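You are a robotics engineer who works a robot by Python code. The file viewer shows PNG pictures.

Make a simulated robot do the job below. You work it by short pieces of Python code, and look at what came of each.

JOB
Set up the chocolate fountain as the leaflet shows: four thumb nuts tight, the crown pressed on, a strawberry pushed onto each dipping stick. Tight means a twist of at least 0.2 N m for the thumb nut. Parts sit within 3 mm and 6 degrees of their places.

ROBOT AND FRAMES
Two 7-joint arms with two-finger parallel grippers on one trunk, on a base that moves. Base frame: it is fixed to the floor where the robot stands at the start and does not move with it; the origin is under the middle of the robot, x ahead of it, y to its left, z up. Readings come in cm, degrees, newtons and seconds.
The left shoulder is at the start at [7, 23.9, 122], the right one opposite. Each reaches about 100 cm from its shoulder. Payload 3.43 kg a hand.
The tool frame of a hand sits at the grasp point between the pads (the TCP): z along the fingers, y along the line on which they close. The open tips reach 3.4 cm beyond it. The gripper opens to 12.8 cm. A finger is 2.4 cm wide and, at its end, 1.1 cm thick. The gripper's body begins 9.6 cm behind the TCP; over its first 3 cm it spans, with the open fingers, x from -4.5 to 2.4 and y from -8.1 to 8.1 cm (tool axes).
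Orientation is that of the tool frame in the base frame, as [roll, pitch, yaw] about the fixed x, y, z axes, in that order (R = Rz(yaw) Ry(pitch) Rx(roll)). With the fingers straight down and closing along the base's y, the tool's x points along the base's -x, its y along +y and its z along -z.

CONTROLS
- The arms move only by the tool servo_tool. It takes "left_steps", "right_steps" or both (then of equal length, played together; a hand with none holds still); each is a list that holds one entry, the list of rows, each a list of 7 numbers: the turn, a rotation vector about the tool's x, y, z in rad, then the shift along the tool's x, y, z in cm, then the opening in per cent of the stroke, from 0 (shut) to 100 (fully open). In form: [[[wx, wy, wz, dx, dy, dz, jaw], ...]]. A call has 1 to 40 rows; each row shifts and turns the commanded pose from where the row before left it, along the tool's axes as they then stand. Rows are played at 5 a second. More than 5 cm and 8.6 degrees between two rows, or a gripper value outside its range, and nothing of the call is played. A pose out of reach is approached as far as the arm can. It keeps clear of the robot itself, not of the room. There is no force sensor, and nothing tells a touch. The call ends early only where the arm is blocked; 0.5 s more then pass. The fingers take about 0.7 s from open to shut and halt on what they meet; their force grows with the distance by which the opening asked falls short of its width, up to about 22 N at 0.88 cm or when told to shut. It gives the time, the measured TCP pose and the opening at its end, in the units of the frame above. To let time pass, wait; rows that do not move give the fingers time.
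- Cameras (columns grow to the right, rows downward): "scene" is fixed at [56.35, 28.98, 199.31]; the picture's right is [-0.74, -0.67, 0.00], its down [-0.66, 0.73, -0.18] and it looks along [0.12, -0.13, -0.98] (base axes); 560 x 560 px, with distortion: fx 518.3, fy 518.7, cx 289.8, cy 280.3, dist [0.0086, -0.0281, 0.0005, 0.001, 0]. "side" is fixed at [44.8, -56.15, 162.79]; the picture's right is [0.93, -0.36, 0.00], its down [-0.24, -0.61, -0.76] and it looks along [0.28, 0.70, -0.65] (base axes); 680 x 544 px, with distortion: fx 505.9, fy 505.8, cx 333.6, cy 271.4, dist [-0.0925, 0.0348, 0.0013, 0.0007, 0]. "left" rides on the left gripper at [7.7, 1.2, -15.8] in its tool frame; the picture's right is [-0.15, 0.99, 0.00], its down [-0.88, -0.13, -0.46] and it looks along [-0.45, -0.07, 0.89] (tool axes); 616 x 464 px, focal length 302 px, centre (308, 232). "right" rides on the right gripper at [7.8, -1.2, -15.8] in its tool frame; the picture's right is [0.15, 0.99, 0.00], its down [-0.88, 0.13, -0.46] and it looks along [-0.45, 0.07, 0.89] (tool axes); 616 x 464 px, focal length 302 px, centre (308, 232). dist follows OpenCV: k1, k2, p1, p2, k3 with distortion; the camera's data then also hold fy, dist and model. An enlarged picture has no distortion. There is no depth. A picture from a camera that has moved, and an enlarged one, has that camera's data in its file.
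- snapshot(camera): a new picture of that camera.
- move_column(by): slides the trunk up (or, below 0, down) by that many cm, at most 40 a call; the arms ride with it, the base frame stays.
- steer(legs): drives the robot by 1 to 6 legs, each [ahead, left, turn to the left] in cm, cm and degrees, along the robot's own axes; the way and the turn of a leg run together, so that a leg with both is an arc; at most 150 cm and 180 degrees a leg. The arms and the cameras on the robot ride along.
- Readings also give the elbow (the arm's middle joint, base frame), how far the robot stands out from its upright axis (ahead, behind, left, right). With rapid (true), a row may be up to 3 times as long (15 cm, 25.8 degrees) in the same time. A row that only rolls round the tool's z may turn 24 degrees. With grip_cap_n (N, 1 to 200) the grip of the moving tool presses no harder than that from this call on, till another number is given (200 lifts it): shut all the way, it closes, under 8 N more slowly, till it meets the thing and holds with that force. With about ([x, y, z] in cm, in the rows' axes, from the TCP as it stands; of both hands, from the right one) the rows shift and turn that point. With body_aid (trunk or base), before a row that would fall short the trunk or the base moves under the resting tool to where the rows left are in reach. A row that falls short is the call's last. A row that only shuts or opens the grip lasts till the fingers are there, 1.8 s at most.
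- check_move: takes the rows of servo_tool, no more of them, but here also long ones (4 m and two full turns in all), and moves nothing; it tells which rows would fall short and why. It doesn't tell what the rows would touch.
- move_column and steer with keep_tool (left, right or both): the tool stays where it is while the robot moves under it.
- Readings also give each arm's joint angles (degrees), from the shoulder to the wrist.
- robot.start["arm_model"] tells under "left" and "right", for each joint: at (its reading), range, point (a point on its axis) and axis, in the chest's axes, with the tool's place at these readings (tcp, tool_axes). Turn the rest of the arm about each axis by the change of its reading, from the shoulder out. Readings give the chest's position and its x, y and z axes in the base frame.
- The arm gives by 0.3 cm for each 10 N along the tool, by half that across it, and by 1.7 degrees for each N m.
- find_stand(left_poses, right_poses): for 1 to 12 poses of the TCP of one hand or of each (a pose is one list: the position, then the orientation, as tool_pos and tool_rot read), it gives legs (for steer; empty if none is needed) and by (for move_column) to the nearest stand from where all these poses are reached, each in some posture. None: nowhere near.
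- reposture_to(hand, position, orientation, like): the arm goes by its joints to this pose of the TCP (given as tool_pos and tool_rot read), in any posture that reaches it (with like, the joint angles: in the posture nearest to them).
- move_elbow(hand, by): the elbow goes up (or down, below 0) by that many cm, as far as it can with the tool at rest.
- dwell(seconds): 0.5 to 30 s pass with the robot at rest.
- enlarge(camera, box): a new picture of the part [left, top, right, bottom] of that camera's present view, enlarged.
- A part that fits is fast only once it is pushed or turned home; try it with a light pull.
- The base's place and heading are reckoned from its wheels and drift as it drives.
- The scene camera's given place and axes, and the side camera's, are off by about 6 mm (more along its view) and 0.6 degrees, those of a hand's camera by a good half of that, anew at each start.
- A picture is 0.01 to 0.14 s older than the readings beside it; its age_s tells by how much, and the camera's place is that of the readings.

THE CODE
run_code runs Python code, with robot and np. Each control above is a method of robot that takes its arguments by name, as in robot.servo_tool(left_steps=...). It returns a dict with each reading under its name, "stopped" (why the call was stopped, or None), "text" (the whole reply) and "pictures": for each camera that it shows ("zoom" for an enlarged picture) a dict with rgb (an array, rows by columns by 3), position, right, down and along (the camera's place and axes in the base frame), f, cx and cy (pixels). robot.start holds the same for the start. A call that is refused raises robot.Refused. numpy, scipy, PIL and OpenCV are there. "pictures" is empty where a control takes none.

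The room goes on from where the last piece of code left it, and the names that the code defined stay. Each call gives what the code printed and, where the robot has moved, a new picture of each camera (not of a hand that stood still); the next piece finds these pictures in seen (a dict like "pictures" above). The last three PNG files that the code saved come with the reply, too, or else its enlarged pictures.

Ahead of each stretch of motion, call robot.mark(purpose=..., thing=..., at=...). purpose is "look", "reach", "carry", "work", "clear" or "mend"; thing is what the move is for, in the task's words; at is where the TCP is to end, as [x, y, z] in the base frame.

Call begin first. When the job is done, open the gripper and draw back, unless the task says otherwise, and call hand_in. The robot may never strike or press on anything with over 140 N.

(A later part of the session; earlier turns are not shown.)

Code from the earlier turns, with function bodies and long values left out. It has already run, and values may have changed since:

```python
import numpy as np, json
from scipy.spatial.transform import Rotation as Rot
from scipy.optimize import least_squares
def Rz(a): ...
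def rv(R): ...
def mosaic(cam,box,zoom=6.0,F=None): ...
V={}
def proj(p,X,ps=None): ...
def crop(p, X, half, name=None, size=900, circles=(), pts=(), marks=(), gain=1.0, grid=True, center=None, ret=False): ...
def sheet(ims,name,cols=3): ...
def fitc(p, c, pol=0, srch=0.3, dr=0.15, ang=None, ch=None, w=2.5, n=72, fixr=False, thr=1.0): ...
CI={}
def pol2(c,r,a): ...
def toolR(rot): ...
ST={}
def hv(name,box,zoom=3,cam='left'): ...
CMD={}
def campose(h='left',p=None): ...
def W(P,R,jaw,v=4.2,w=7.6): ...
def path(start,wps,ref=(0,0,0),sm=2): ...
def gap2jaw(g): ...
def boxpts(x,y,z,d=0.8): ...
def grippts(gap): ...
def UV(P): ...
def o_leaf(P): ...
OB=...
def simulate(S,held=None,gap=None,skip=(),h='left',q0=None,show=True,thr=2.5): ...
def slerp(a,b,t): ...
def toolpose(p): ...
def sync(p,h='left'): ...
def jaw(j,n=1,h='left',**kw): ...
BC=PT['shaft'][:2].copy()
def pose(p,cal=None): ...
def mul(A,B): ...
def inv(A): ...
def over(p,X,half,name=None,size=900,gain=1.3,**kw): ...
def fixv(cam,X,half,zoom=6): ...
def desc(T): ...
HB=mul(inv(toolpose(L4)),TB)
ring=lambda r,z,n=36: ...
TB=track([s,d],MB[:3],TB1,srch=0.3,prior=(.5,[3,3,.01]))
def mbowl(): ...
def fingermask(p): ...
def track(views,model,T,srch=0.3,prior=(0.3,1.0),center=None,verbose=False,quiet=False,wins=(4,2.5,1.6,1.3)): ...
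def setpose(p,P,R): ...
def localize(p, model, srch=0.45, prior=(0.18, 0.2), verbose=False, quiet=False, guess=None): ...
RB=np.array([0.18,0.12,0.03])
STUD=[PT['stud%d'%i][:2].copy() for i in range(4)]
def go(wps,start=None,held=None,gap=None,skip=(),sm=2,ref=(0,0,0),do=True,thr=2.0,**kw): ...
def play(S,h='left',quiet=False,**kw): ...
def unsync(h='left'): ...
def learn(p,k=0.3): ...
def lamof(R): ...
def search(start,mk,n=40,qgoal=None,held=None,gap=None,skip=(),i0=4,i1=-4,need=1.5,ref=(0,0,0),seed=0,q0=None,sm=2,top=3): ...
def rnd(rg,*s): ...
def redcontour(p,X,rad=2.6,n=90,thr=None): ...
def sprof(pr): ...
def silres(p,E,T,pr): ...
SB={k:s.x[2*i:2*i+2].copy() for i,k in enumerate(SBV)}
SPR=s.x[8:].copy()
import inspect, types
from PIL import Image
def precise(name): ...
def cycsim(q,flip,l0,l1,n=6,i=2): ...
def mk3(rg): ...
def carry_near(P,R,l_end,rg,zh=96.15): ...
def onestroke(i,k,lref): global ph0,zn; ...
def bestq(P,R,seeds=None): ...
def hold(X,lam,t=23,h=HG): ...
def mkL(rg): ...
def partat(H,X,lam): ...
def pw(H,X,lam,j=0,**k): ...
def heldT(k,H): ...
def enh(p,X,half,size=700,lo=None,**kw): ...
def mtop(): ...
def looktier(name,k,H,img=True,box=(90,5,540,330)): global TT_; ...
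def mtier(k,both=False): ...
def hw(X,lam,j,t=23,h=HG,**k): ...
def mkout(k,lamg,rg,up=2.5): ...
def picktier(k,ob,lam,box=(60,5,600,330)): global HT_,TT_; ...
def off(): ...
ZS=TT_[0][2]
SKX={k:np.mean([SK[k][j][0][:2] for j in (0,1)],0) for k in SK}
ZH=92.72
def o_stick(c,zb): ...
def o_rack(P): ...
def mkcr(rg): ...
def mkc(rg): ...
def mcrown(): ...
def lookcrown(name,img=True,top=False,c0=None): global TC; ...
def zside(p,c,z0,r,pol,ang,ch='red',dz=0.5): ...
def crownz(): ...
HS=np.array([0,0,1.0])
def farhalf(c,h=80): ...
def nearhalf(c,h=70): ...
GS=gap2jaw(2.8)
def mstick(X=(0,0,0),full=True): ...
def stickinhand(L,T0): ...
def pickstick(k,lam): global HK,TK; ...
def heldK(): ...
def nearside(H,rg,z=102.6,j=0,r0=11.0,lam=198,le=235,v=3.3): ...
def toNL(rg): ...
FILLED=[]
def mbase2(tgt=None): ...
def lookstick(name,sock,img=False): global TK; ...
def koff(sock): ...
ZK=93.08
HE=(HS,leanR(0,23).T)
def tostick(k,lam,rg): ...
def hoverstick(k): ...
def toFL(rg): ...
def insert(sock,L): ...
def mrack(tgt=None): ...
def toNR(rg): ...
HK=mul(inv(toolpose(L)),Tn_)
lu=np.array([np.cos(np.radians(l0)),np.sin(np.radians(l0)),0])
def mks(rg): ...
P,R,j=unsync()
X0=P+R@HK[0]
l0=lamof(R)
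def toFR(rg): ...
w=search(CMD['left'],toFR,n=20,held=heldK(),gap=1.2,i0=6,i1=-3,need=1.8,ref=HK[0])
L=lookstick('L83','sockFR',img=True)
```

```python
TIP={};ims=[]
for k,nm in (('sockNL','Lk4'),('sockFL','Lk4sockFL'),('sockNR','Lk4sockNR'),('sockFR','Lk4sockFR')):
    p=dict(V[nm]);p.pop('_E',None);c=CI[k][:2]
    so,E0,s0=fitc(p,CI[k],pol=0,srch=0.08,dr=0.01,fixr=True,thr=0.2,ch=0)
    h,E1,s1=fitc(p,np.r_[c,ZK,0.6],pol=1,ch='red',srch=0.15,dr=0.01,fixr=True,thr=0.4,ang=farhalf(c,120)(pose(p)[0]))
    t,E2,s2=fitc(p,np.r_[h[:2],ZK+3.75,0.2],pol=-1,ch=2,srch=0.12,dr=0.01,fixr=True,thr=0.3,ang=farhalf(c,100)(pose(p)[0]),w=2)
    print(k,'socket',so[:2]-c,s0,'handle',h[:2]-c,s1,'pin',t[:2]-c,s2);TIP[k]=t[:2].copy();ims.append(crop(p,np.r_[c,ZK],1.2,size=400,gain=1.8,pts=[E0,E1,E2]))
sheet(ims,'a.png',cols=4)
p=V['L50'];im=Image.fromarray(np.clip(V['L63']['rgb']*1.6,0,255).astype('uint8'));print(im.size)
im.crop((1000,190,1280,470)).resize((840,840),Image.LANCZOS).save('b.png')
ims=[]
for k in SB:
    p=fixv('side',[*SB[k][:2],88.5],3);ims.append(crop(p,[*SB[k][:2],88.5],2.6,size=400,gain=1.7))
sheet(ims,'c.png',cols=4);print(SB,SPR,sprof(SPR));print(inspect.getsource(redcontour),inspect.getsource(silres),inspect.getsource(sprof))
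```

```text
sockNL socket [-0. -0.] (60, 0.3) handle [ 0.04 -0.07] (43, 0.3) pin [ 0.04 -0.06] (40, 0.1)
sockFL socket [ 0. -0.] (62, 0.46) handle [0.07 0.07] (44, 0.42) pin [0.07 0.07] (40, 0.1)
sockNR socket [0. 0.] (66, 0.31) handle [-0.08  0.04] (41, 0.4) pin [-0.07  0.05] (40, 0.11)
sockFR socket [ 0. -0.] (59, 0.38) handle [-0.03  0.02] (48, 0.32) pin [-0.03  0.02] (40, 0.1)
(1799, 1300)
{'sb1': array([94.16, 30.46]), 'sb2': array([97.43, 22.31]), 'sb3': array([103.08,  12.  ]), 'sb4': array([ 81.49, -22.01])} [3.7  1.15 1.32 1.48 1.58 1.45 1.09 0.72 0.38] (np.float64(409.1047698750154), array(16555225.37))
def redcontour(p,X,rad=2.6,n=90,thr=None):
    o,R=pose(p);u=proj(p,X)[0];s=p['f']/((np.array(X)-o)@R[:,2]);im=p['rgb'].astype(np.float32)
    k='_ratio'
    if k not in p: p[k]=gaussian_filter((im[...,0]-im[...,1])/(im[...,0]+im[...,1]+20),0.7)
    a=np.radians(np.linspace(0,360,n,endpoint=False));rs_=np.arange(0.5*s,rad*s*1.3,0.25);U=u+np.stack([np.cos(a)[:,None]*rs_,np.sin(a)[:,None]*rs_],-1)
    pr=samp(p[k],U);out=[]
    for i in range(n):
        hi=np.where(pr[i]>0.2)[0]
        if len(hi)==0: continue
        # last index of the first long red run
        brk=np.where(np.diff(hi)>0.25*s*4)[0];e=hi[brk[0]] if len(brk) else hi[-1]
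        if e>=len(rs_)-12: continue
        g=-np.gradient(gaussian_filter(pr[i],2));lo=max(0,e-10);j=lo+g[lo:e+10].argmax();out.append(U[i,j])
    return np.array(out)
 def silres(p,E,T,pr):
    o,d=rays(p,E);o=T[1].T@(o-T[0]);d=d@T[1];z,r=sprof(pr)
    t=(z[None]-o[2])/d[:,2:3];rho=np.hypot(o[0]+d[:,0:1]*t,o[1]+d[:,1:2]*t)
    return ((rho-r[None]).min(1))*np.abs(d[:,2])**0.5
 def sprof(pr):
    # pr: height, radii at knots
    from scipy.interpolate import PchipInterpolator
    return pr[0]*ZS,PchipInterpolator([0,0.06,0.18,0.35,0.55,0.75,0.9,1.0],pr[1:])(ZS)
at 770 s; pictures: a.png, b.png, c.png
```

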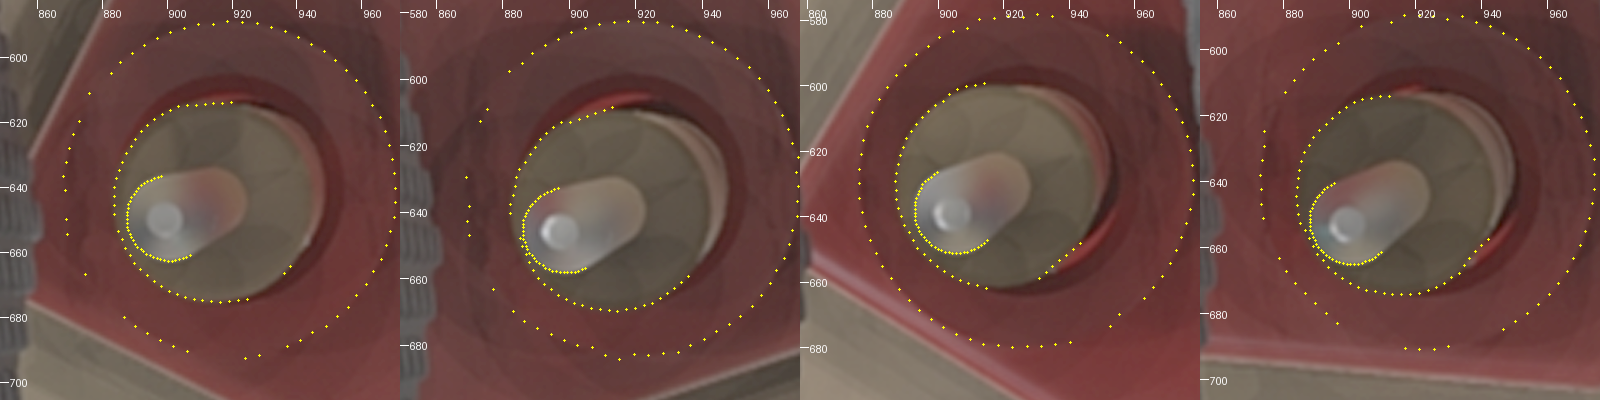

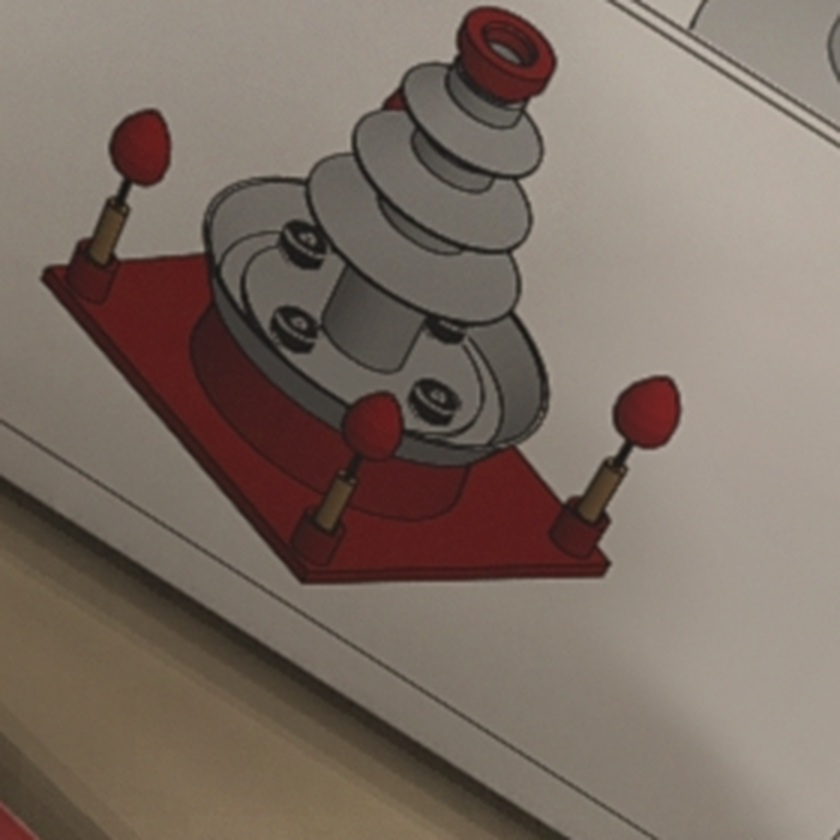

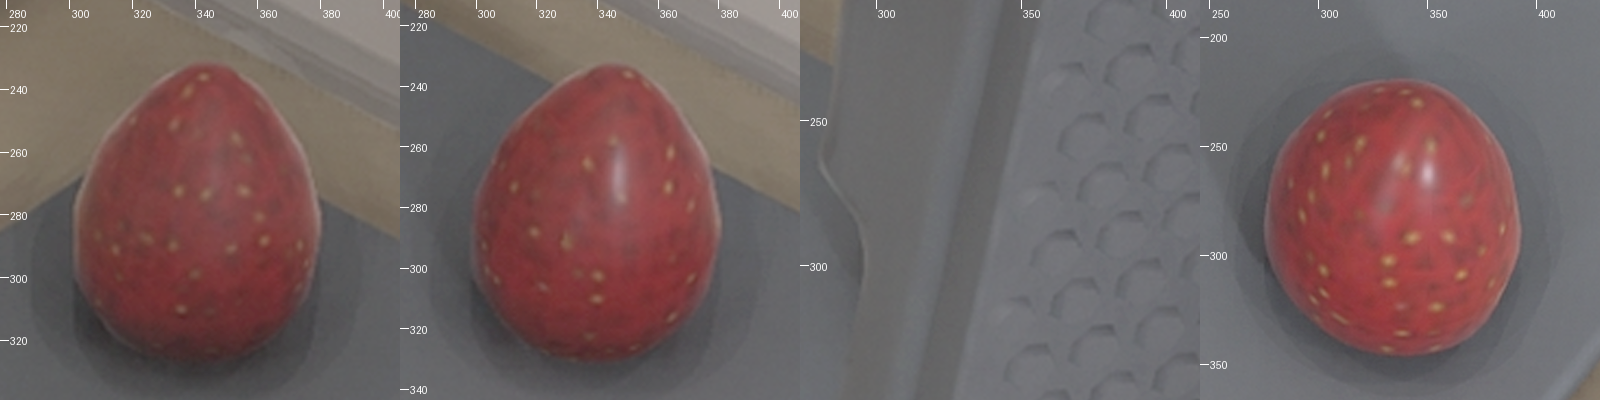

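```python
ZSm=float(ZS);ZS=np.linspace(0,1,48)
HB0=np.array([-0.35,0,2.65]);ZEQ=86.73+1.3;GB=gap2jaw(4.6)
def toberry(k,lam,rg):
    a=rnd(rg,3);Pg,Rg=hold([*SB[k],ZEQ],lam,23,HB0)
    return [W(Pg+[-1.5,0,8],Rz(a[0])@Rg,GB),W(Pg+[0,0,5.5],Rg,GB,v=2.6),W(Pg+[0,0,3.2],Rg,GB,v=1.5)]
P,R,j=unsync();X0=P+R@HS;l0=lamof(R);lu=np.array([np.cos(np.radians(l0)),np.sin(np.radians(l0)),0])
def mks(rg):
    a=rnd(rg,2,2,1,10,1.5)
    return [pw(HE,X0+[0,0,1.5]+0.5*lu,l0,GS,v=1.3),pw(HE,X0+[0,0,4.5]+4.0*lu,l0,GS,v=2.6),pw(HE,X0+[3,0,6.0]+(8+a[4])*lu,l0-15,GS,w=8.3),pw(HE,np.array([84,25,99.5])+a[:3],240+a[3],GB,w=8.3)]+toberry('sb1',212,rg)
w=search(CMD['left'],mks,n=25,qgoal=[(2,-100,0.1)],i0=5,i1=-2,need=1.9,skip=('sb1',))
robot.mark(purpose='reach',thing='strawberry',at=[float(v) for v in hold([*SB['sb1'],ZEQ],212,23,HB0)[0]])
S,q=go(w,thr=3.5)
BL=list(SB)
def contour(p,X,rad=2.6,n=72):
    E=redcontour(p,X,rad,n)
    if len(E)==0: return E
    hh,ww=p['rgb'].shape[:2];ok=(E[:,0]>6)&(E[:,0]<ww-6)&(E[:,1]>6)&(E[:,1]<hh-6)
    if p['cam']=='left': ok&=~fingermask(p)[np.clip(E[:,1].astype(int),0,hh-1),np.clip(E[:,0].astype(int),0,ww-1)]
    return E[ok]
def locberry(L,ks,prior=(0.15,0.15)):
    st=L['st'];Pr,Rr=np.array(st['left_tool_pos']),toolR(st['left_tool_rot']);Pc,Rc=campose('left',L)
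    P=((Pr+Pc)/2-RB+CMD['left'][0])/2;R=slerp(Rr,Rc,0.5);setpose(L,P,R);ps=pose(L);hh,ww=L['rgb'].shape[:2];Es={}
    for k in ks:
        X=np.r_[SB[k],88.3];u=proj(L,X)[0]
        if 40<u[0]<ww-40 and 40<u[1]<hh-40 and (X-ps[0])@ps[1][:,2]>5:
            E=contour(L,X)
            if len(E)>15: Es[k]=E
    def mk(x): Rd=Rot.from_rotvec(np.radians(x[3:])).as_matrix();return (x[:3]+P-Rd@P,Rd)
    def f(x):
        T=mk(x);return np.concatenate([silres(L,E,mul(T,(np.r_[SB[k],86.73],np.eye(3))),SPR)/0.03*min(1,(10/len(E))**0.5) for k,E in Es.items()]+[x[:3]/prior[0],x[3:]/prior[1]])
    s=least_squares(f,np.zeros(6),loss='soft_l1');T=mk(s.x);print('locberry',s.x,{k:(len(E),round(float(np.median(silres(L,E,mul(T,(np.r_[SB[k],86.73],np.eye(3))),SPR))),3)) for k,E in Es.items()})
    L['_ps']=mul(inv(T),ps);L['_E']=list(Es.values());P,R=toolpose(L);print('tool-cmd',P-CMD['left'][0],np.degrees(rv(R@CMD['left'][1].T)));return P,R
L=hv('Lp',(5,5,611,320),3);locberry(L,BL)
sheet([over(L,[*SB['sb1'],ZEQ],14,size=700,gain=1.5),over(L,[*SB['sb1'],ZEQ],2.8,size=700,gain=1.8)],'a.png')
```

```text
cost 9.7 rows 18 [  75   60 -102   86   60  -56 -108] [91 69 45 30 98 24 64] [ 1  2  1  4  2  5 10] (np.float64(1.237079449842118), 'leaf', 16)
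cost 9.7 rows 18 [  75   60 -102   86   60  -56 -108] [90 69 45 30 98 23 64] [ 2  3  1  4  1  5 10] (np.float64(1.2398074375094856), 'leaf', 16)
cost 9.7 rows 18 [  75   60 -102   86   60  -56 -108] [90 69 45 30 98 23 64] [ 1  3  1  4  2  6 10] (np.float64(1.226634410852381), 'leaf', 16)
cost 9.7 rows 18 [  75   60 -102   86   60  -56 -108] [91 69 45 30 98 23 64] [ 1  2  1  4  2  5 10] (np.float64(1.2235815591106463), 'leaf', 16)
cost 9.7 rows 18 [  75   60 -102   86   60  -56 -108] [91 69 45 30 98 23 64] [ 1  3  1  5  2  5 10] (np.float64(1.219241582425346), 'leaf', 16)
cost 9.7 rows 18 [  75   60 -102   86   60  -56 -108] [91 69 45 30 98 24 64] [ 1  3  1  4  2  5 10] (np.float64(1.2385178784380144), 'leaf', 16)
cost 9.7 rows 18 [  75   60 -102   86   60  -56 -108] [90 69 45 30 98 23 64] [ 2  2  1  5  2  6 11] (np.float64(1.23305383937569), 'leaf', 16)
cost 9.7 rows 18 [  75   60 -102   86   60  -56 -108] [91 69 45 30 98 23 64] [1 3 1 3 2 5 9] (np.float64(1.229804431252785), 'leaf', 16)
cost 9.7 rows 18 [  75   60 -102   86   60  -56 -108] [91 69 45 30 98 23 64] [ 1  3  1  7  2  6 11] (np.float64(1.227759719393298), 'leaf', 16)
cost 9.7 rows 18 [  76   60 -102   86   60  -56 -108] [90 69 45 30 98 23 64] [ 1  3  1  5  2  6 11] (np.float64(1.2286813504157919), 'leaf', 16)
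cost 9.9 rows 18 [  76   60 -102   86   60  -56 -108] [91 69 45 30 98 24 64] [ 1  2  1  5  2  6 11] (np.float64(1.2310991185077664), 'leaf', 16)
cost 9.9 rows 18 [  76   60 -102   86   60  -56 -108] [91 69 45 30 98 23 64] [ 1  3  1  7  2  6 11] (np.float64(1.2420575536836764), 'leaf', 16)
none of 25
Traceback (most recent call last):
  File "code189", line 12, in <module>
    S,q=go(w,thr=3.5)
        ~~^^^^^^^^^^^
  File "code60", line 17, in go
    S=path(start or CMD['left'],wps,ref=ref,sm=sm);q=simulate(S,held,gap,skip,thr=thr)
  File "code23", line 20, in path
    K=[(P0+R0@ref,R0,j0)]+[(w['P']+w['R']@ref,w['R'],w['jaw']) for w in wps];T=[0]
                                                                        ^^^
TypeError: 'NoneType' object is not iterable
at 770 s; pictures: none, as the robot has not moved
```

```python
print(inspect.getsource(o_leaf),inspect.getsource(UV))
for k in ('sb1','sb2','sb3','sb4'):
    print(k)
    for lam in range(180,310,15):
        Pg,Rg=hold([*SB[k],ZEQ],lam,23,HB0);out=[]
        for dz in (0,3.2,7):
            parts={n:v@Rg.T+Pg+[0,0,dz] for n,v in grippts(4.6).items()}
            out.append(min((round(float(f(X).min()),1),n,pn) for n,f in OB.items() if n not in (k,'tray') for pn,X in parts.items()))
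        m,q=bestq(Pg,Rg);print('  ',lam,out,None if q is None else q.round().astype(int).tolist())
p=mosaic('side',[290,110,460,290],5);crop(p,[88,36,95],16,'a.png',size=800,gain=1.4)
p=mosaic('scene',[0,200,240,440],4);crop(p,[88,38,95],20,'b.png',size=800,gain=1.4)
```

```text
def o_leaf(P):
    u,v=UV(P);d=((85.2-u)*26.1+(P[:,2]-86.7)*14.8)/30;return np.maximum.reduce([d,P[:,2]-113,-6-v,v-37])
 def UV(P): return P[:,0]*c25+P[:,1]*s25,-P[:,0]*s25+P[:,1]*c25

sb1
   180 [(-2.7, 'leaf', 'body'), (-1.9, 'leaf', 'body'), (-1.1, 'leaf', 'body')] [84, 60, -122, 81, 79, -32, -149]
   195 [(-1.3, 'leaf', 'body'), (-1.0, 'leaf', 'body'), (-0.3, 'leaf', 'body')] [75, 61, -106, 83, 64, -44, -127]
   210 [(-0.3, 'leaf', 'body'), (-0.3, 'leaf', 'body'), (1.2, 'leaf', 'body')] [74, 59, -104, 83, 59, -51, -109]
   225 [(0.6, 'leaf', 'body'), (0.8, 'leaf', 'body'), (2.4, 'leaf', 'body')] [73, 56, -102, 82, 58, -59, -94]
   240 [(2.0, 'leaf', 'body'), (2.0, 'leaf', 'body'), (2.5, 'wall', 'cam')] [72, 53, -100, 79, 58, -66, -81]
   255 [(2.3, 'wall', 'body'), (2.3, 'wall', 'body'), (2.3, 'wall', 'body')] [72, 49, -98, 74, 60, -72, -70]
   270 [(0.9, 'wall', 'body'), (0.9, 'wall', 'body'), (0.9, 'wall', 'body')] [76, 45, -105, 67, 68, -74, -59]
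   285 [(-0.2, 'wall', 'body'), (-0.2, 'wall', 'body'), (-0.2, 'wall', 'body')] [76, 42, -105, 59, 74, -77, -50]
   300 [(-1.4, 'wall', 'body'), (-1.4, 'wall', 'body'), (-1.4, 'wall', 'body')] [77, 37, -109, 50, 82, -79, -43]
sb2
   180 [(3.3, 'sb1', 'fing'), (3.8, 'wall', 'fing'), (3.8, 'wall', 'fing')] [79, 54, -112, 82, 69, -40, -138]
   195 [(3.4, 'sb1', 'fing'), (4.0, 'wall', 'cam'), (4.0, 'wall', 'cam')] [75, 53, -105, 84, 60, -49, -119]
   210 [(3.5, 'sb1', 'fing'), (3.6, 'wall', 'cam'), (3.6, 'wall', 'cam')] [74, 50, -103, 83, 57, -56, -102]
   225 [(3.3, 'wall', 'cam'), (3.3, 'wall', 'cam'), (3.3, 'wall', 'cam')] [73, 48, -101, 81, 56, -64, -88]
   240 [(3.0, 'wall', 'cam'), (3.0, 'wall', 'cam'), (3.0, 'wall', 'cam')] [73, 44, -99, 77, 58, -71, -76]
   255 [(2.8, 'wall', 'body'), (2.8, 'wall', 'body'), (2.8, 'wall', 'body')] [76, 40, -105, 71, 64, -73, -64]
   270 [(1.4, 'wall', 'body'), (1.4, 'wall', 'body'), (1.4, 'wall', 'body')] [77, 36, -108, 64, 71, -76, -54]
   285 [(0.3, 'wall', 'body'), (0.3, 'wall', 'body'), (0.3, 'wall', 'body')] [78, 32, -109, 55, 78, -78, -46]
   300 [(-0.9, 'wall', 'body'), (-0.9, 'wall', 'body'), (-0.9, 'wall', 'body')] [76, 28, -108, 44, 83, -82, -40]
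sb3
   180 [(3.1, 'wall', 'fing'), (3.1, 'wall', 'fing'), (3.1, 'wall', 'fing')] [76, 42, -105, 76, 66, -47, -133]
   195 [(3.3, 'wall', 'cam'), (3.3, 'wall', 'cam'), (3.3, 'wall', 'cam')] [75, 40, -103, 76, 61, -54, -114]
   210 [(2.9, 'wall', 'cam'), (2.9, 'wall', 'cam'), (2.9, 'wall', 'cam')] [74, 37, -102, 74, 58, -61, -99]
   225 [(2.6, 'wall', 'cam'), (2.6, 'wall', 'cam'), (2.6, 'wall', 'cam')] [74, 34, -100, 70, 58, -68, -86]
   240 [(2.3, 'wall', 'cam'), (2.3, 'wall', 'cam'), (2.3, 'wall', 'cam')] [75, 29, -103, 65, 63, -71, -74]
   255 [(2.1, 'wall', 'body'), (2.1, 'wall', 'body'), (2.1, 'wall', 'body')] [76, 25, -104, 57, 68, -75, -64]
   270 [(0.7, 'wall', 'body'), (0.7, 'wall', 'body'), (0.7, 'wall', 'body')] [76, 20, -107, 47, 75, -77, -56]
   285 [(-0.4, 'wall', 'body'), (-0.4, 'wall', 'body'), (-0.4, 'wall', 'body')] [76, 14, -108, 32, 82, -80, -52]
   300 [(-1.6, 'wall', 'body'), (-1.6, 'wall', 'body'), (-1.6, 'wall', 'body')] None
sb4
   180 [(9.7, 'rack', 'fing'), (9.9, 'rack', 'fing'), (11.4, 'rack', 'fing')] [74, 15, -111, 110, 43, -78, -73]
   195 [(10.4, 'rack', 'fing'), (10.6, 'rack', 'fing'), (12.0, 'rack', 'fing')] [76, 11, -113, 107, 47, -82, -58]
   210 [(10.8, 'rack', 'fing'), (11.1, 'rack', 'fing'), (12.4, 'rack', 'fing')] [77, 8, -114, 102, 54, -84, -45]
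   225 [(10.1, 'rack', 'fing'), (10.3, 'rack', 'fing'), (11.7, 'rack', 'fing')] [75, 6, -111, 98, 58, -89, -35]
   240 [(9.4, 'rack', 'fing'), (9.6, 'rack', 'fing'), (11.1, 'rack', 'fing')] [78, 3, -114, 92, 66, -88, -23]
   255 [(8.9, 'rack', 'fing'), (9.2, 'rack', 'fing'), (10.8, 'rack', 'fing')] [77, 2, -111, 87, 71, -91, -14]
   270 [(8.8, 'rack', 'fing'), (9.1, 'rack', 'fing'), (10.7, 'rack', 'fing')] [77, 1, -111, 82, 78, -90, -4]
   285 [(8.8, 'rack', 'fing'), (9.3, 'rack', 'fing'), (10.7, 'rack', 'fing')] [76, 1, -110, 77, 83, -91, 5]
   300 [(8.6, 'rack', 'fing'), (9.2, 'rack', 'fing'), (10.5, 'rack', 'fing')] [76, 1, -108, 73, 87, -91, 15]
at 770 s; pictures: a.png, b.png
```

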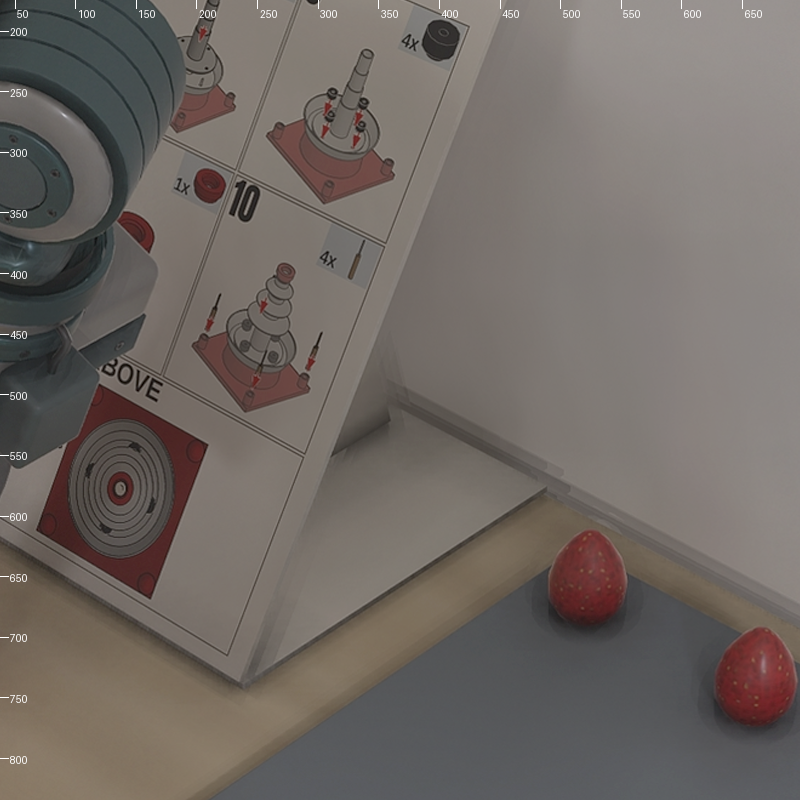

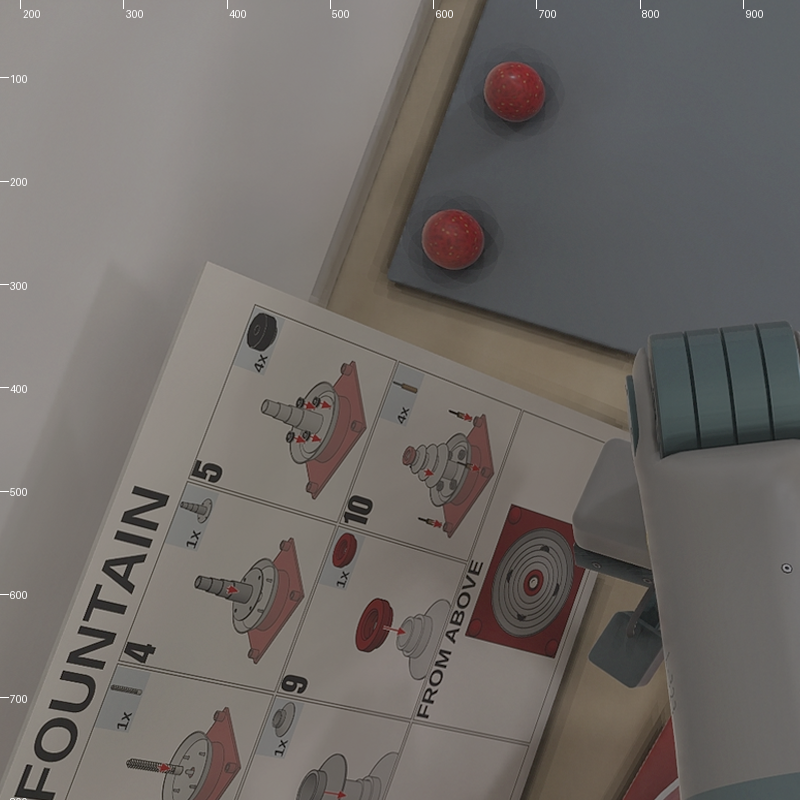

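```python
HB1=np.array([-0.5,0,2.65])
for lam in (235,240,245,250):
    Pg,Rg=hold([*SB['sb1'],ZEQ],lam,28,HB1);G_=grippts(4.6);G_['wide']=boxpts((-4.5,2.4),(-8.1,8.1),(-12.6,-9.6))
    print(lam,[(n,pn,round(float(OB[n](v@Rg.T+Pg).min()),1)) for n in ('leaf','wall','sb2') for pn,v in G_.items() if OB[n](v@Rg.T+Pg).min()<5])
def toberry(k,lam,rg,t=23,h=HB0):
    a=rnd(rg,3);Pg,Rg=hold([*SB[k],ZEQ],lam,t,h);lu_=np.array([np.cos(np.radians(lam)),np.sin(np.radians(lam)),0])
    return [W(Pg+[0,0,7.5]+2.5*lu_,Rz(a[0])@Rg,GB),W(Pg+[0,0,5.5]+0.3*lu_,Rg,GB,v=2.6),W(Pg+[0,0,3.2],Rg,GB,v=1.5)]
def mks(rg):
    a=rnd(rg,2,2,1,10,1.5)
    return [pw(HE,X0+[0,0,1.5]+0.5*lu,l0,GS,v=1.3),pw(HE,X0+[0,0,4.5]+4.0*lu,l0,GS,v=2.6),pw(HE,X0+[3,0,6.0]+(8+a[4])*lu,l0-10,GS,w=8.3),pw(HE,np.array([85,24,99])+a[:3],258+a[3],GB,w=8.3)]+toberry('sb1',243,rg,28,HB1)
w=search(CMD['left'],mks,n=25,qgoal=[(2,-100,0.1)],i0=5,i1=-1,need=2.5,skip=('sb1',))
robot.mark(purpose='reach',thing='strawberry',at=[float(v) for v in hold([*SB['sb1'],ZEQ],243,28,HB1)[0]])
S,q=go(w,thr=3.5)
BL=list(SB)
def contour(p,X,rad=2.6,n=72):
    E=redcontour(p,X,rad,n)
    if len(E)==0: return E
    hh,ww=p['rgb'].shape[:2];ok=(E[:,0]>6)&(E[:,0]<ww-6)&(E[:,1]>6)&(E[:,1]<hh-6)
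    if p['cam']=='left': ok&=~fingermask(p)[np.clip(E[:,1].astype(int),0,hh-1),np.clip(E[:,0].astype(int),0,ww-1)]
    return E[ok]
def locberry(L,ks,prior=(0.15,0.15)):
    st=L['st'];Pr,Rr=np.array(st['left_tool_pos']),toolR(st['left_tool_rot']);Pc,Rc=campose('left',L)
    P=((Pr+Pc)/2-RB+CMD['left'][0])/2;R=slerp(Rr,Rc,0.5);setpose(L,P,R);ps=pose(L);hh,ww=L['rgb'].shape[:2];Es={}
    for k in ks:
        X=np.r_[SB[k],88.3];u=proj(L,X)[0]
        if 40<u[0]<ww-40 and 40<u[1]<hh-40 and (X-ps[0])@ps[1][:,2]>5:
            E=contour(L,X)
            if len(E)>15: Es[k]=E
    def mk(x): Rd=Rot.from_rotvec(np.radians(x[3:])).as_matrix();return (x[:3]+P-Rd@P,Rd)
    def f(x):
        T=mk(x);return np.concatenate([silres(L,E,mul(T,(np.r_[SB[k],86.73],np.eye(3))),SPR)/0.03*min(1,(10/len(E))**0.5) for k,E in Es.items()]+[x[:3]/prior[0],x[3:]/prior[1]])
    s=least_squares(f,np.zeros(6),loss='soft_l1');T=mk(s.x);print('locberry',s.x,{k:(len(E),round(float(np.median(silres(L,E,mul(T,(np.r_[SB[k],86.73],np.eye(3))),SPR))),3)) for k,E in Es.items()})
    L['_ps']=mul(inv(T),ps);L['_E']=list(Es.values());P,R=toolpose(L);print('tool-cmd',P-CMD['left'][0],np.degrees(rv(R@CMD['left'][1].T)));return P,R
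L=hv('Lp',(5,5,611,320),3);locberry(L,BL)
sheet([over(L,[*SB['sb1'],ZEQ],14,size=700,gain=1.5),over(L,[*SB['sb1'],ZEQ],2.8,size=700,gain=1.8)],'a.png')
```

```text
235 [('leaf', 'fing', 2.7), ('leaf', 'body', 2.0), ('leaf', 'wide', 1.3), ('wall', 'fing', 3.0), ('wall', 'cam', 4.2), ('sb2', 'fing', 3.2)]
240 [('leaf', 'fing', 2.7), ('leaf', 'body', 2.5), ('leaf', 'wide', 1.7), ('wall', 'fing', 2.9), ('wall', 'body', 4.8), ('wall', 'cam', 4.0), ('wall', 'wide', 4.3), ('sb2', 'fing', 3.3)]
245 [('leaf', 'fing', 2.7), ('leaf', 'body', 3.1), ('leaf', 'wide', 2.4), ('wall', 'fing', 2.7), ('wall', 'body', 4.2), ('wall', 'cam', 3.8), ('wall', 'wide', 3.6), ('sb2', 'fing', 3.5)]
250 [('leaf', 'fing', 2.8), ('leaf', 'body', 3.7), ('leaf', 'wide', 3.0), ('wall', 'fing', 2.6), ('wall', 'body', 3.5), ('wall', 'cam', 3.6), ('wall', 'wide', 2.9), ('sb2', 'fing', 3.7)]
cost 8.1 rows 15 [  75   53 -101   84   53  -71  -74] [91 69 46 31 98 22 98] [2 3 1 6 3 4 8] (np.float64(2.839643681550882), 'leaf', 14)
rows 15 ikerr 0.02 margins [91 69 46 31 98 22 98] qend [  75   53 -101   84   53  -71  -74] elbow [ 61.  34. 129.] 
  near: [('fing', 'kFR', 0.79, 2), ('fing', 'sb1', 1.43, 15), ('fing', 'bowl', 2.45, 1), ('fing', 'leaf', 2.71, 15), ('fing', 'wall', 2.79, 15), ('body', 'leaf', 2.85, 15), ('fing', 'tray', 3.43, 0), ('arm', 'leaf', 6.32, 15)]
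every row is in reach
t 773.0 cmd [93.79 29.74 93.8 ] read-cmd [0.24 0.06 0.12] [ 0.09 -0.05 -0.  ] cam-cmd [0.26 0.19 0.27] [ 0.06 -0.16 -0.01] gap 4.57 
  q [77.0, 54.0, -103.7, 85.2, 54.0, -71.1, -72.5] elbow [61.18, 33.68, 129.05] chest [28.05, -22.92, 136.39]
locberry [ 0.03 -0.1  -0.03 -0.01 -0.   -0.  ] {'sb1': (72, 0.003)}
tool-cmd [0.01 0.11 0.11] [ 0.08 -0.1  -0.  ]
at 773 s; pictures: scene, left, side, a.png
```

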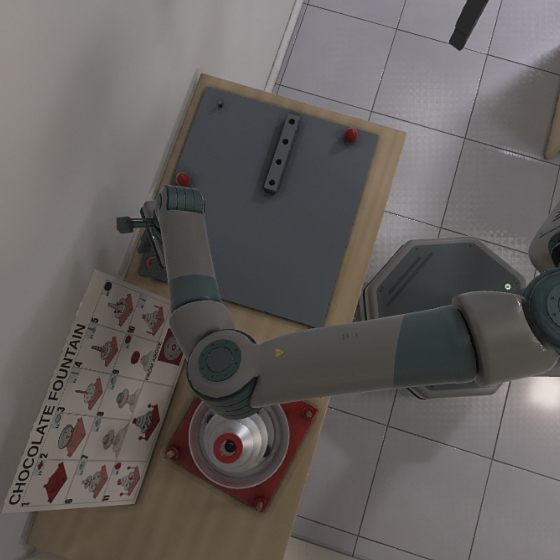

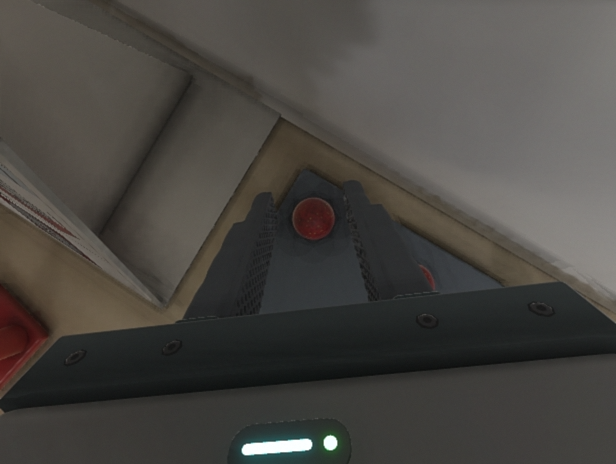

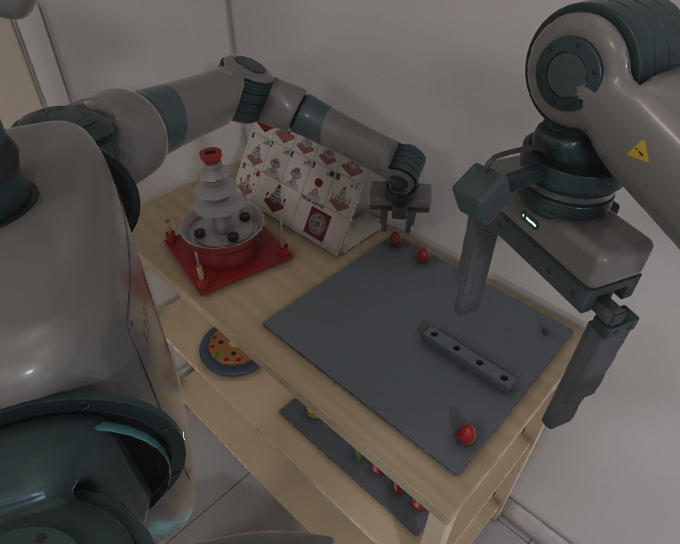

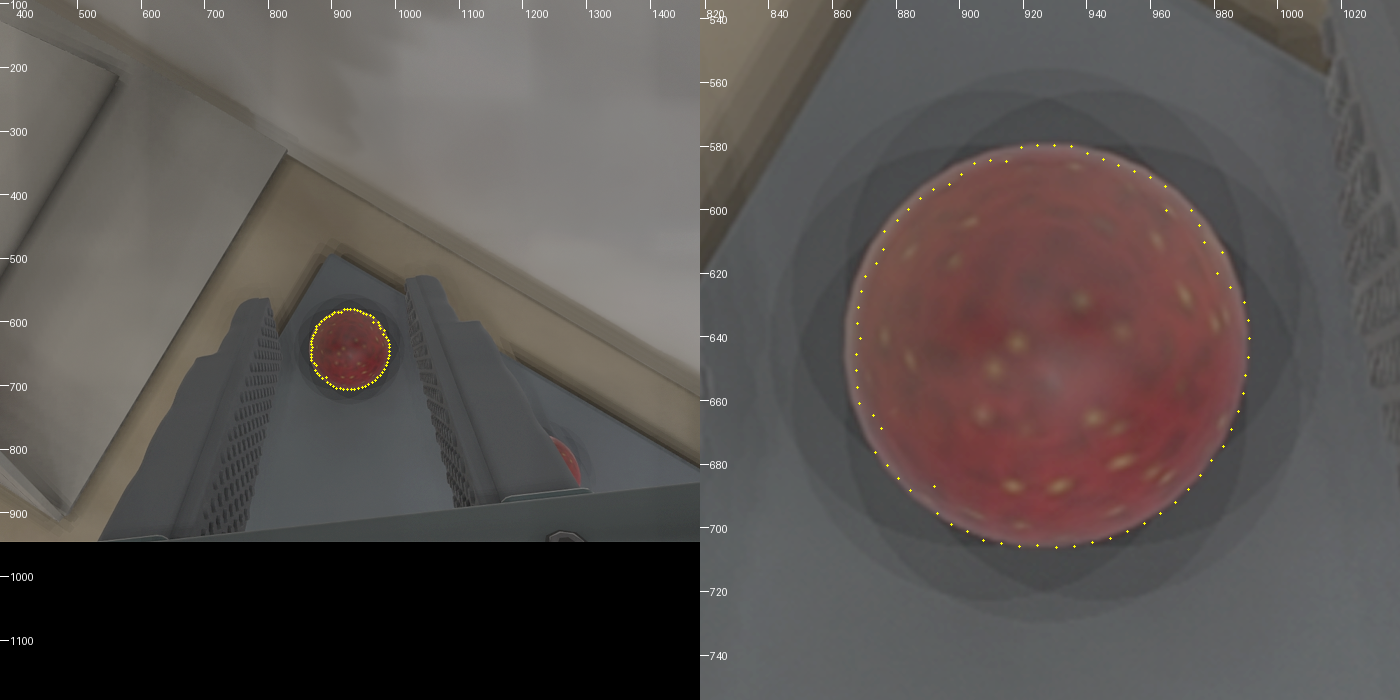

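```python
cb,E,s=fitc(L,np.r_[SB['sb1'],ZEQ,1.6],pol=-1,ch=0,srch=0.1,dr=0.06,thr=0.5);print(cb,s)
RBy=float(cb[3])
def mberry(X=(0,0,0)): return [dict(n='b',c=np.r_[X,RBy],pol=-1,ch=0,thr=0.6,sg=0.4,np=72)]
def pickberry(k,lam,L,t=23,h=HB0,cap=12):
    global HB,TB,ZB0
    P,R=localize(L,mberry([*SB[k],ZEQ]),guess=CMD['left'][0],prior=([.15,.15,.06],0.12));learn(L,0.6);sync(L)
    Pg,Rg=hold([*SB[k],ZEQ+0.04],lam,t,h)
    S=path(CMD['left'],[W(Pg+[0,0,1.3],Rg,gap2jaw(4.3),v=1.0),W(Pg,Rg,gap2jaw(3.9),v=0.7)]);simulate(S,thr=2.5);play(S,quiet=True);jaw(0,2,grip_cap_n=cap)
    L=hv('Lp2',(230,140,390,290),6);P,R=localize(L,mberry([*SB[k],ZEQ]),guess=CMD['left'][0],prior=([.12,.12,.06],0.12));learn(L,0.4);ZB0=L
    TB=(np.r_[SB[k],ZEQ],np.eye(3));HB=mul(inv((P,R)),TB);print('equator in tool',HB[0])
    BL.remove(k);OB.pop(k);p=fixv('side',TB[0],4)
    sheet([over(L,TB[0],2.8,size=550,gain=1.8),crop(p,TB[0]+[0,0,.5],3.5,size=550,gain=1.8)],'a.png')
pickberry('sb1',243,L,28,HB1)
```

```text
[94.15 30.51 88.03  1.61] (72, 0.11)
track d [ 0.02 -0.05 -0.02] [-0.01 -0.   -0.  ] sd [0.01 0.01 0.04 0.12 0.12 0.12] le:b 72/0.09
actual-raw [0.02 0.05 0.1 ] [ 0.08 -0.1  -0.  ]
sync [0.02 0.05 0.1 ] [ 0.08 -0.1  -0.  ]
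rows 6 ikerr 0.01 margins [ 93  75  43  60 110  44  99] qend [  74   52 -104   81   53  -68  -72] elbow [ 62.  33. 128.] 
  near: [('fing', 'tray', 0.32, 6), ('fing', 'sb1', 0.38, 6), ('arm', 'leaf', 5.19, 4)]
gap 3.06 None
track d [0.01 0.07 0.05] [ 0.01 -0.    0.  ] sd [0.01 0.01 0.02 0.12 0.12 0.12] le:b 50/0.19
actual-raw [-0.04 -0.11 -0.01] [-0.12  0.13  0.05]
equator in tool [-0.36 -0.01  2.71]
at 776 s; pictures: scene, left, side, a.png
```

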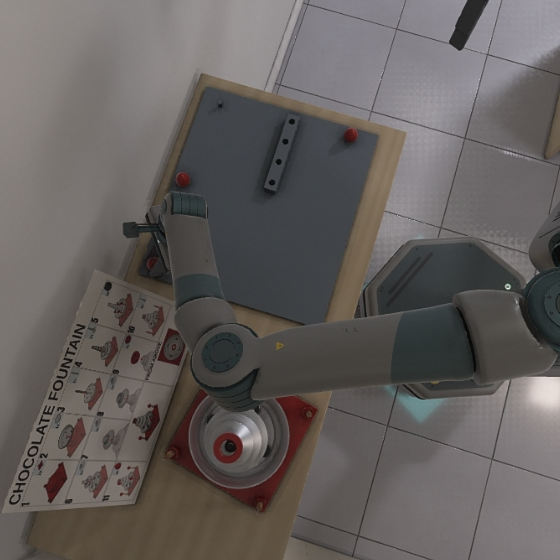

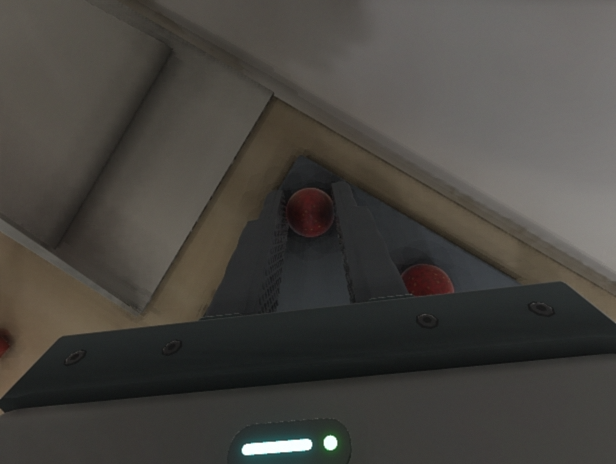

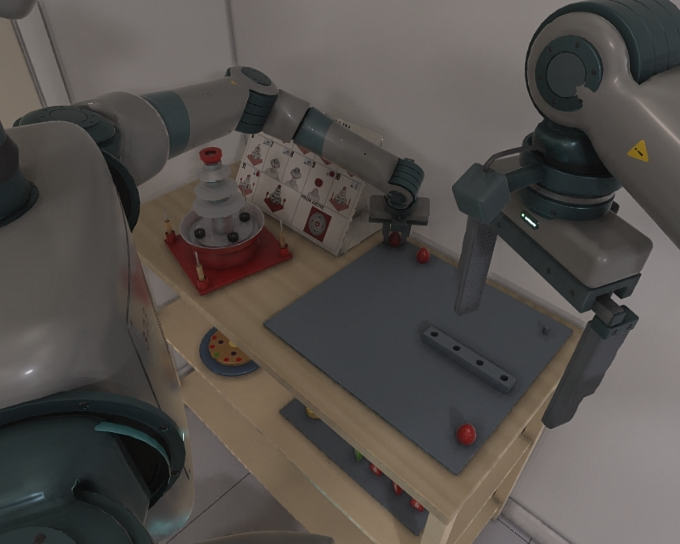

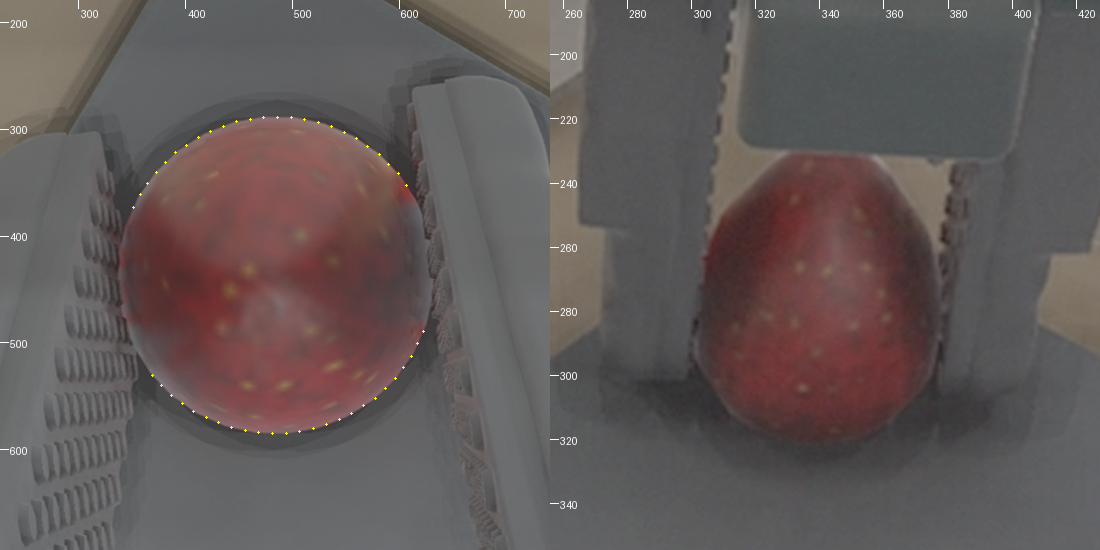

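```python
ZTIP=ZK+4.06
def heldB():
    z,r=sprof(SPR);return np.vstack([ring(r[i]+0.03,z[i]-1.3,10) for i in (0,8,17,30,40,47)])@HB[1].T+HB[0]
P,R,j=unsync();X0=P+R@HB[0];l0=lamof(R);lu=np.array([np.cos(np.radians(225)),np.sin(np.radians(225)),0])
def bFL(rg):
    a=rnd(rg,2,2,1,10,1.0,10,12);c=TIP['sockFL'];le=352+a[6]
    return [pw(HB,X0+[0,0,2],l0,v=1.4),pw(HB,X0+[0,0,6]+3*lu,l0,v=3),pw(HB,np.array([81,25,99.5])+a[:3],268+a[3],w=8.3),pw(HB,[*pol2(BC,18.5+a[4],332),101.8],305+a[5],w=8.3),pw(HB,[*pol2(BC,14.5+a[4],358),101.8],328+a[5],w=8.3),pw(HB,[*pol2(BC,13.8+a[4]*0.5,25),101.6],le-10,w=8.3,v=3.6),pw(HB,[*pol2(BC,14.4,48),101.3],le-2,v=3.2),pw(HB,[*c,100.4],le,v=2.0),pw(HB,[*c,ZTIP+1.85],le,v=0.9)]
w=search(CMD['left'],bFL,n=30,held=heldB(),gap=3.1,i0=4,i1=-3,need=2.2,ref=HB[0])
robot.mark(purpose='carry',thing='strawberry',at=[float(v) for v in partat(HB,[*TIP['sockFL'],ZTIP-0.7],352)[0]])
S,q=go(w,held=heldB(),gap=3.1,ref=HB[0],thr=4)
def mbase3(tgt=None):
    return mbowl()+[dict(m,ang=nearhalf(CI[k][:2],100),sg=1.0) for k in FILLED if k!=tgt for m in [dict(n=k[4:],c=CI[k].copy(),pol=0,ch=0,thr=0.5)]]+[dict(n='nut%d'%i,c=np.r_[STUD[i],94.31,1.28],pol=1,thr=0.8,sg=1.0,ang=farhalf(STUD[i],75)) for i in range(4)]
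def lookberry(name,sock,img=True,T0=None):
    global TB
    L=hv(name,(5,5,611,320),3);P,R=localize(L,mbase3(sock),guess=CMD['left'][0],srch=0.4,prior=(0.18,0.12));print('tool-cmd',P-CMD['left'][0],np.degrees(rv(R@CMD['left'][1].T)),'gap',ST['left_finger_gap'])
    Z=hv('Zb',(230,140,390,290),6);Z['_ps']=L['_ps'];T=mul((P,R),HB)
    TB=track([Z],[dict(n='b',c=np.r_[0,0,0,RBy],pol=0,ch=0,thr=0.5,sg=0.4,np=72)],T if T0 is None else T0,srch=0.1,prior=([.1,.1,.15],[.01,.01,.01]),quiet=True)
    print('   by grip',desc(T),'| seen',TB[0],'off',TB[0][:2]-TIP[sock],'bottom z %.2f'%(TB[0][2]-1.3),'in tool',R.T@(TB[0]-P))
    if img:
        p=fixv('side',[*TIP[sock],96],8)
        sheet([over(L,[*(CI[sock][:2]+BC)/2,94],17,size=550,gain=1.4),over(Z,TB[0],2.8,size=550,gain=1.8),crop(p,[*TIP[sock],96],5,size=550,gain=1.6,circles=[np.r_[TIP[sock],ZK,0.6],np.r_[TB[0][:2],TB[0][2]-1.3,1.15]])],'a.png')
    return L
L=lookberry('L84','sockFL')
```

```text
cost 11.5 rows 22 [ 76  79 -97  63  86 -96 -24] [ 89  68  43  34  78  13 100] [ 2  3  1  7  3  7 10] (np.float64(2.213796157656958), 'kFL', 19)
rows 22 ikerr 0.02 margins [ 89  68  43  34  78  13 100] qend [ 76  79 -97  63  86 -96 -24] elbow [ 45.  42. 133.] 
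  near: [('held', 'tray', -0.02, 0), ('fing', 'tray', 0.27, 0), ('held', 'kFL', 1.04, 22), ('fing', 'kFL', 1.59, 22), ('body', 'leaf', 2.89, 1), ('fing', 'wall', 3.3, 0), ('fing', 'leaf', 3.35, 1), ('fing', 'sb2', 3.8, 0), ('cam', 'wall', 3.88, 1), ('fing', 'kFR', 3.99, 13), ('arm', 'leaf', 5.24, 1)]
every row is in reach
t 780.4 cmd [ 63.96  56.42 101.55] read-cmd [ 0.05 -0.05  0.22] [ 0.23 -0.23 -0.13] cam-cmd [ 0.1  -0.06  0.2 ] [ 0.31 -0.12 -0.13] gap 3.04 
  q [75.1, 80.0, -94.9, 65.2, 84.9, -96.4, -22.8] elbow [44.52, 42.54, 133.72] chest [28.0, -22.73, 136.38]
track d [ 0.1   0.16 -0.1 ] [ 0.04  0.02 -0.05] sd [0.02 0.01 0.02 0.06 0.05 0.05] le:rim 80/0.13 le:rimI 80/0.13 le:NL 27/0.29 le:NR 11/0.75 le:FR 18/0.11 le:nut0 25/0.40 le:nut1 25/0.78
tool-cmd [-0.15 -0.25  0.19] [ 0.24 -0.19 -0.08] gap 3.04
   by grip [62.88 56.3  99.18] tilt [-0.19 -0.24] yaw 108.71 | seen [62.88 56.32 99.02] off [-0.14 -0.22] bottom z 97.72 in tool [-0.43  0.    2.85]
at 780 s; pictures: scene, left, side, a.png
```

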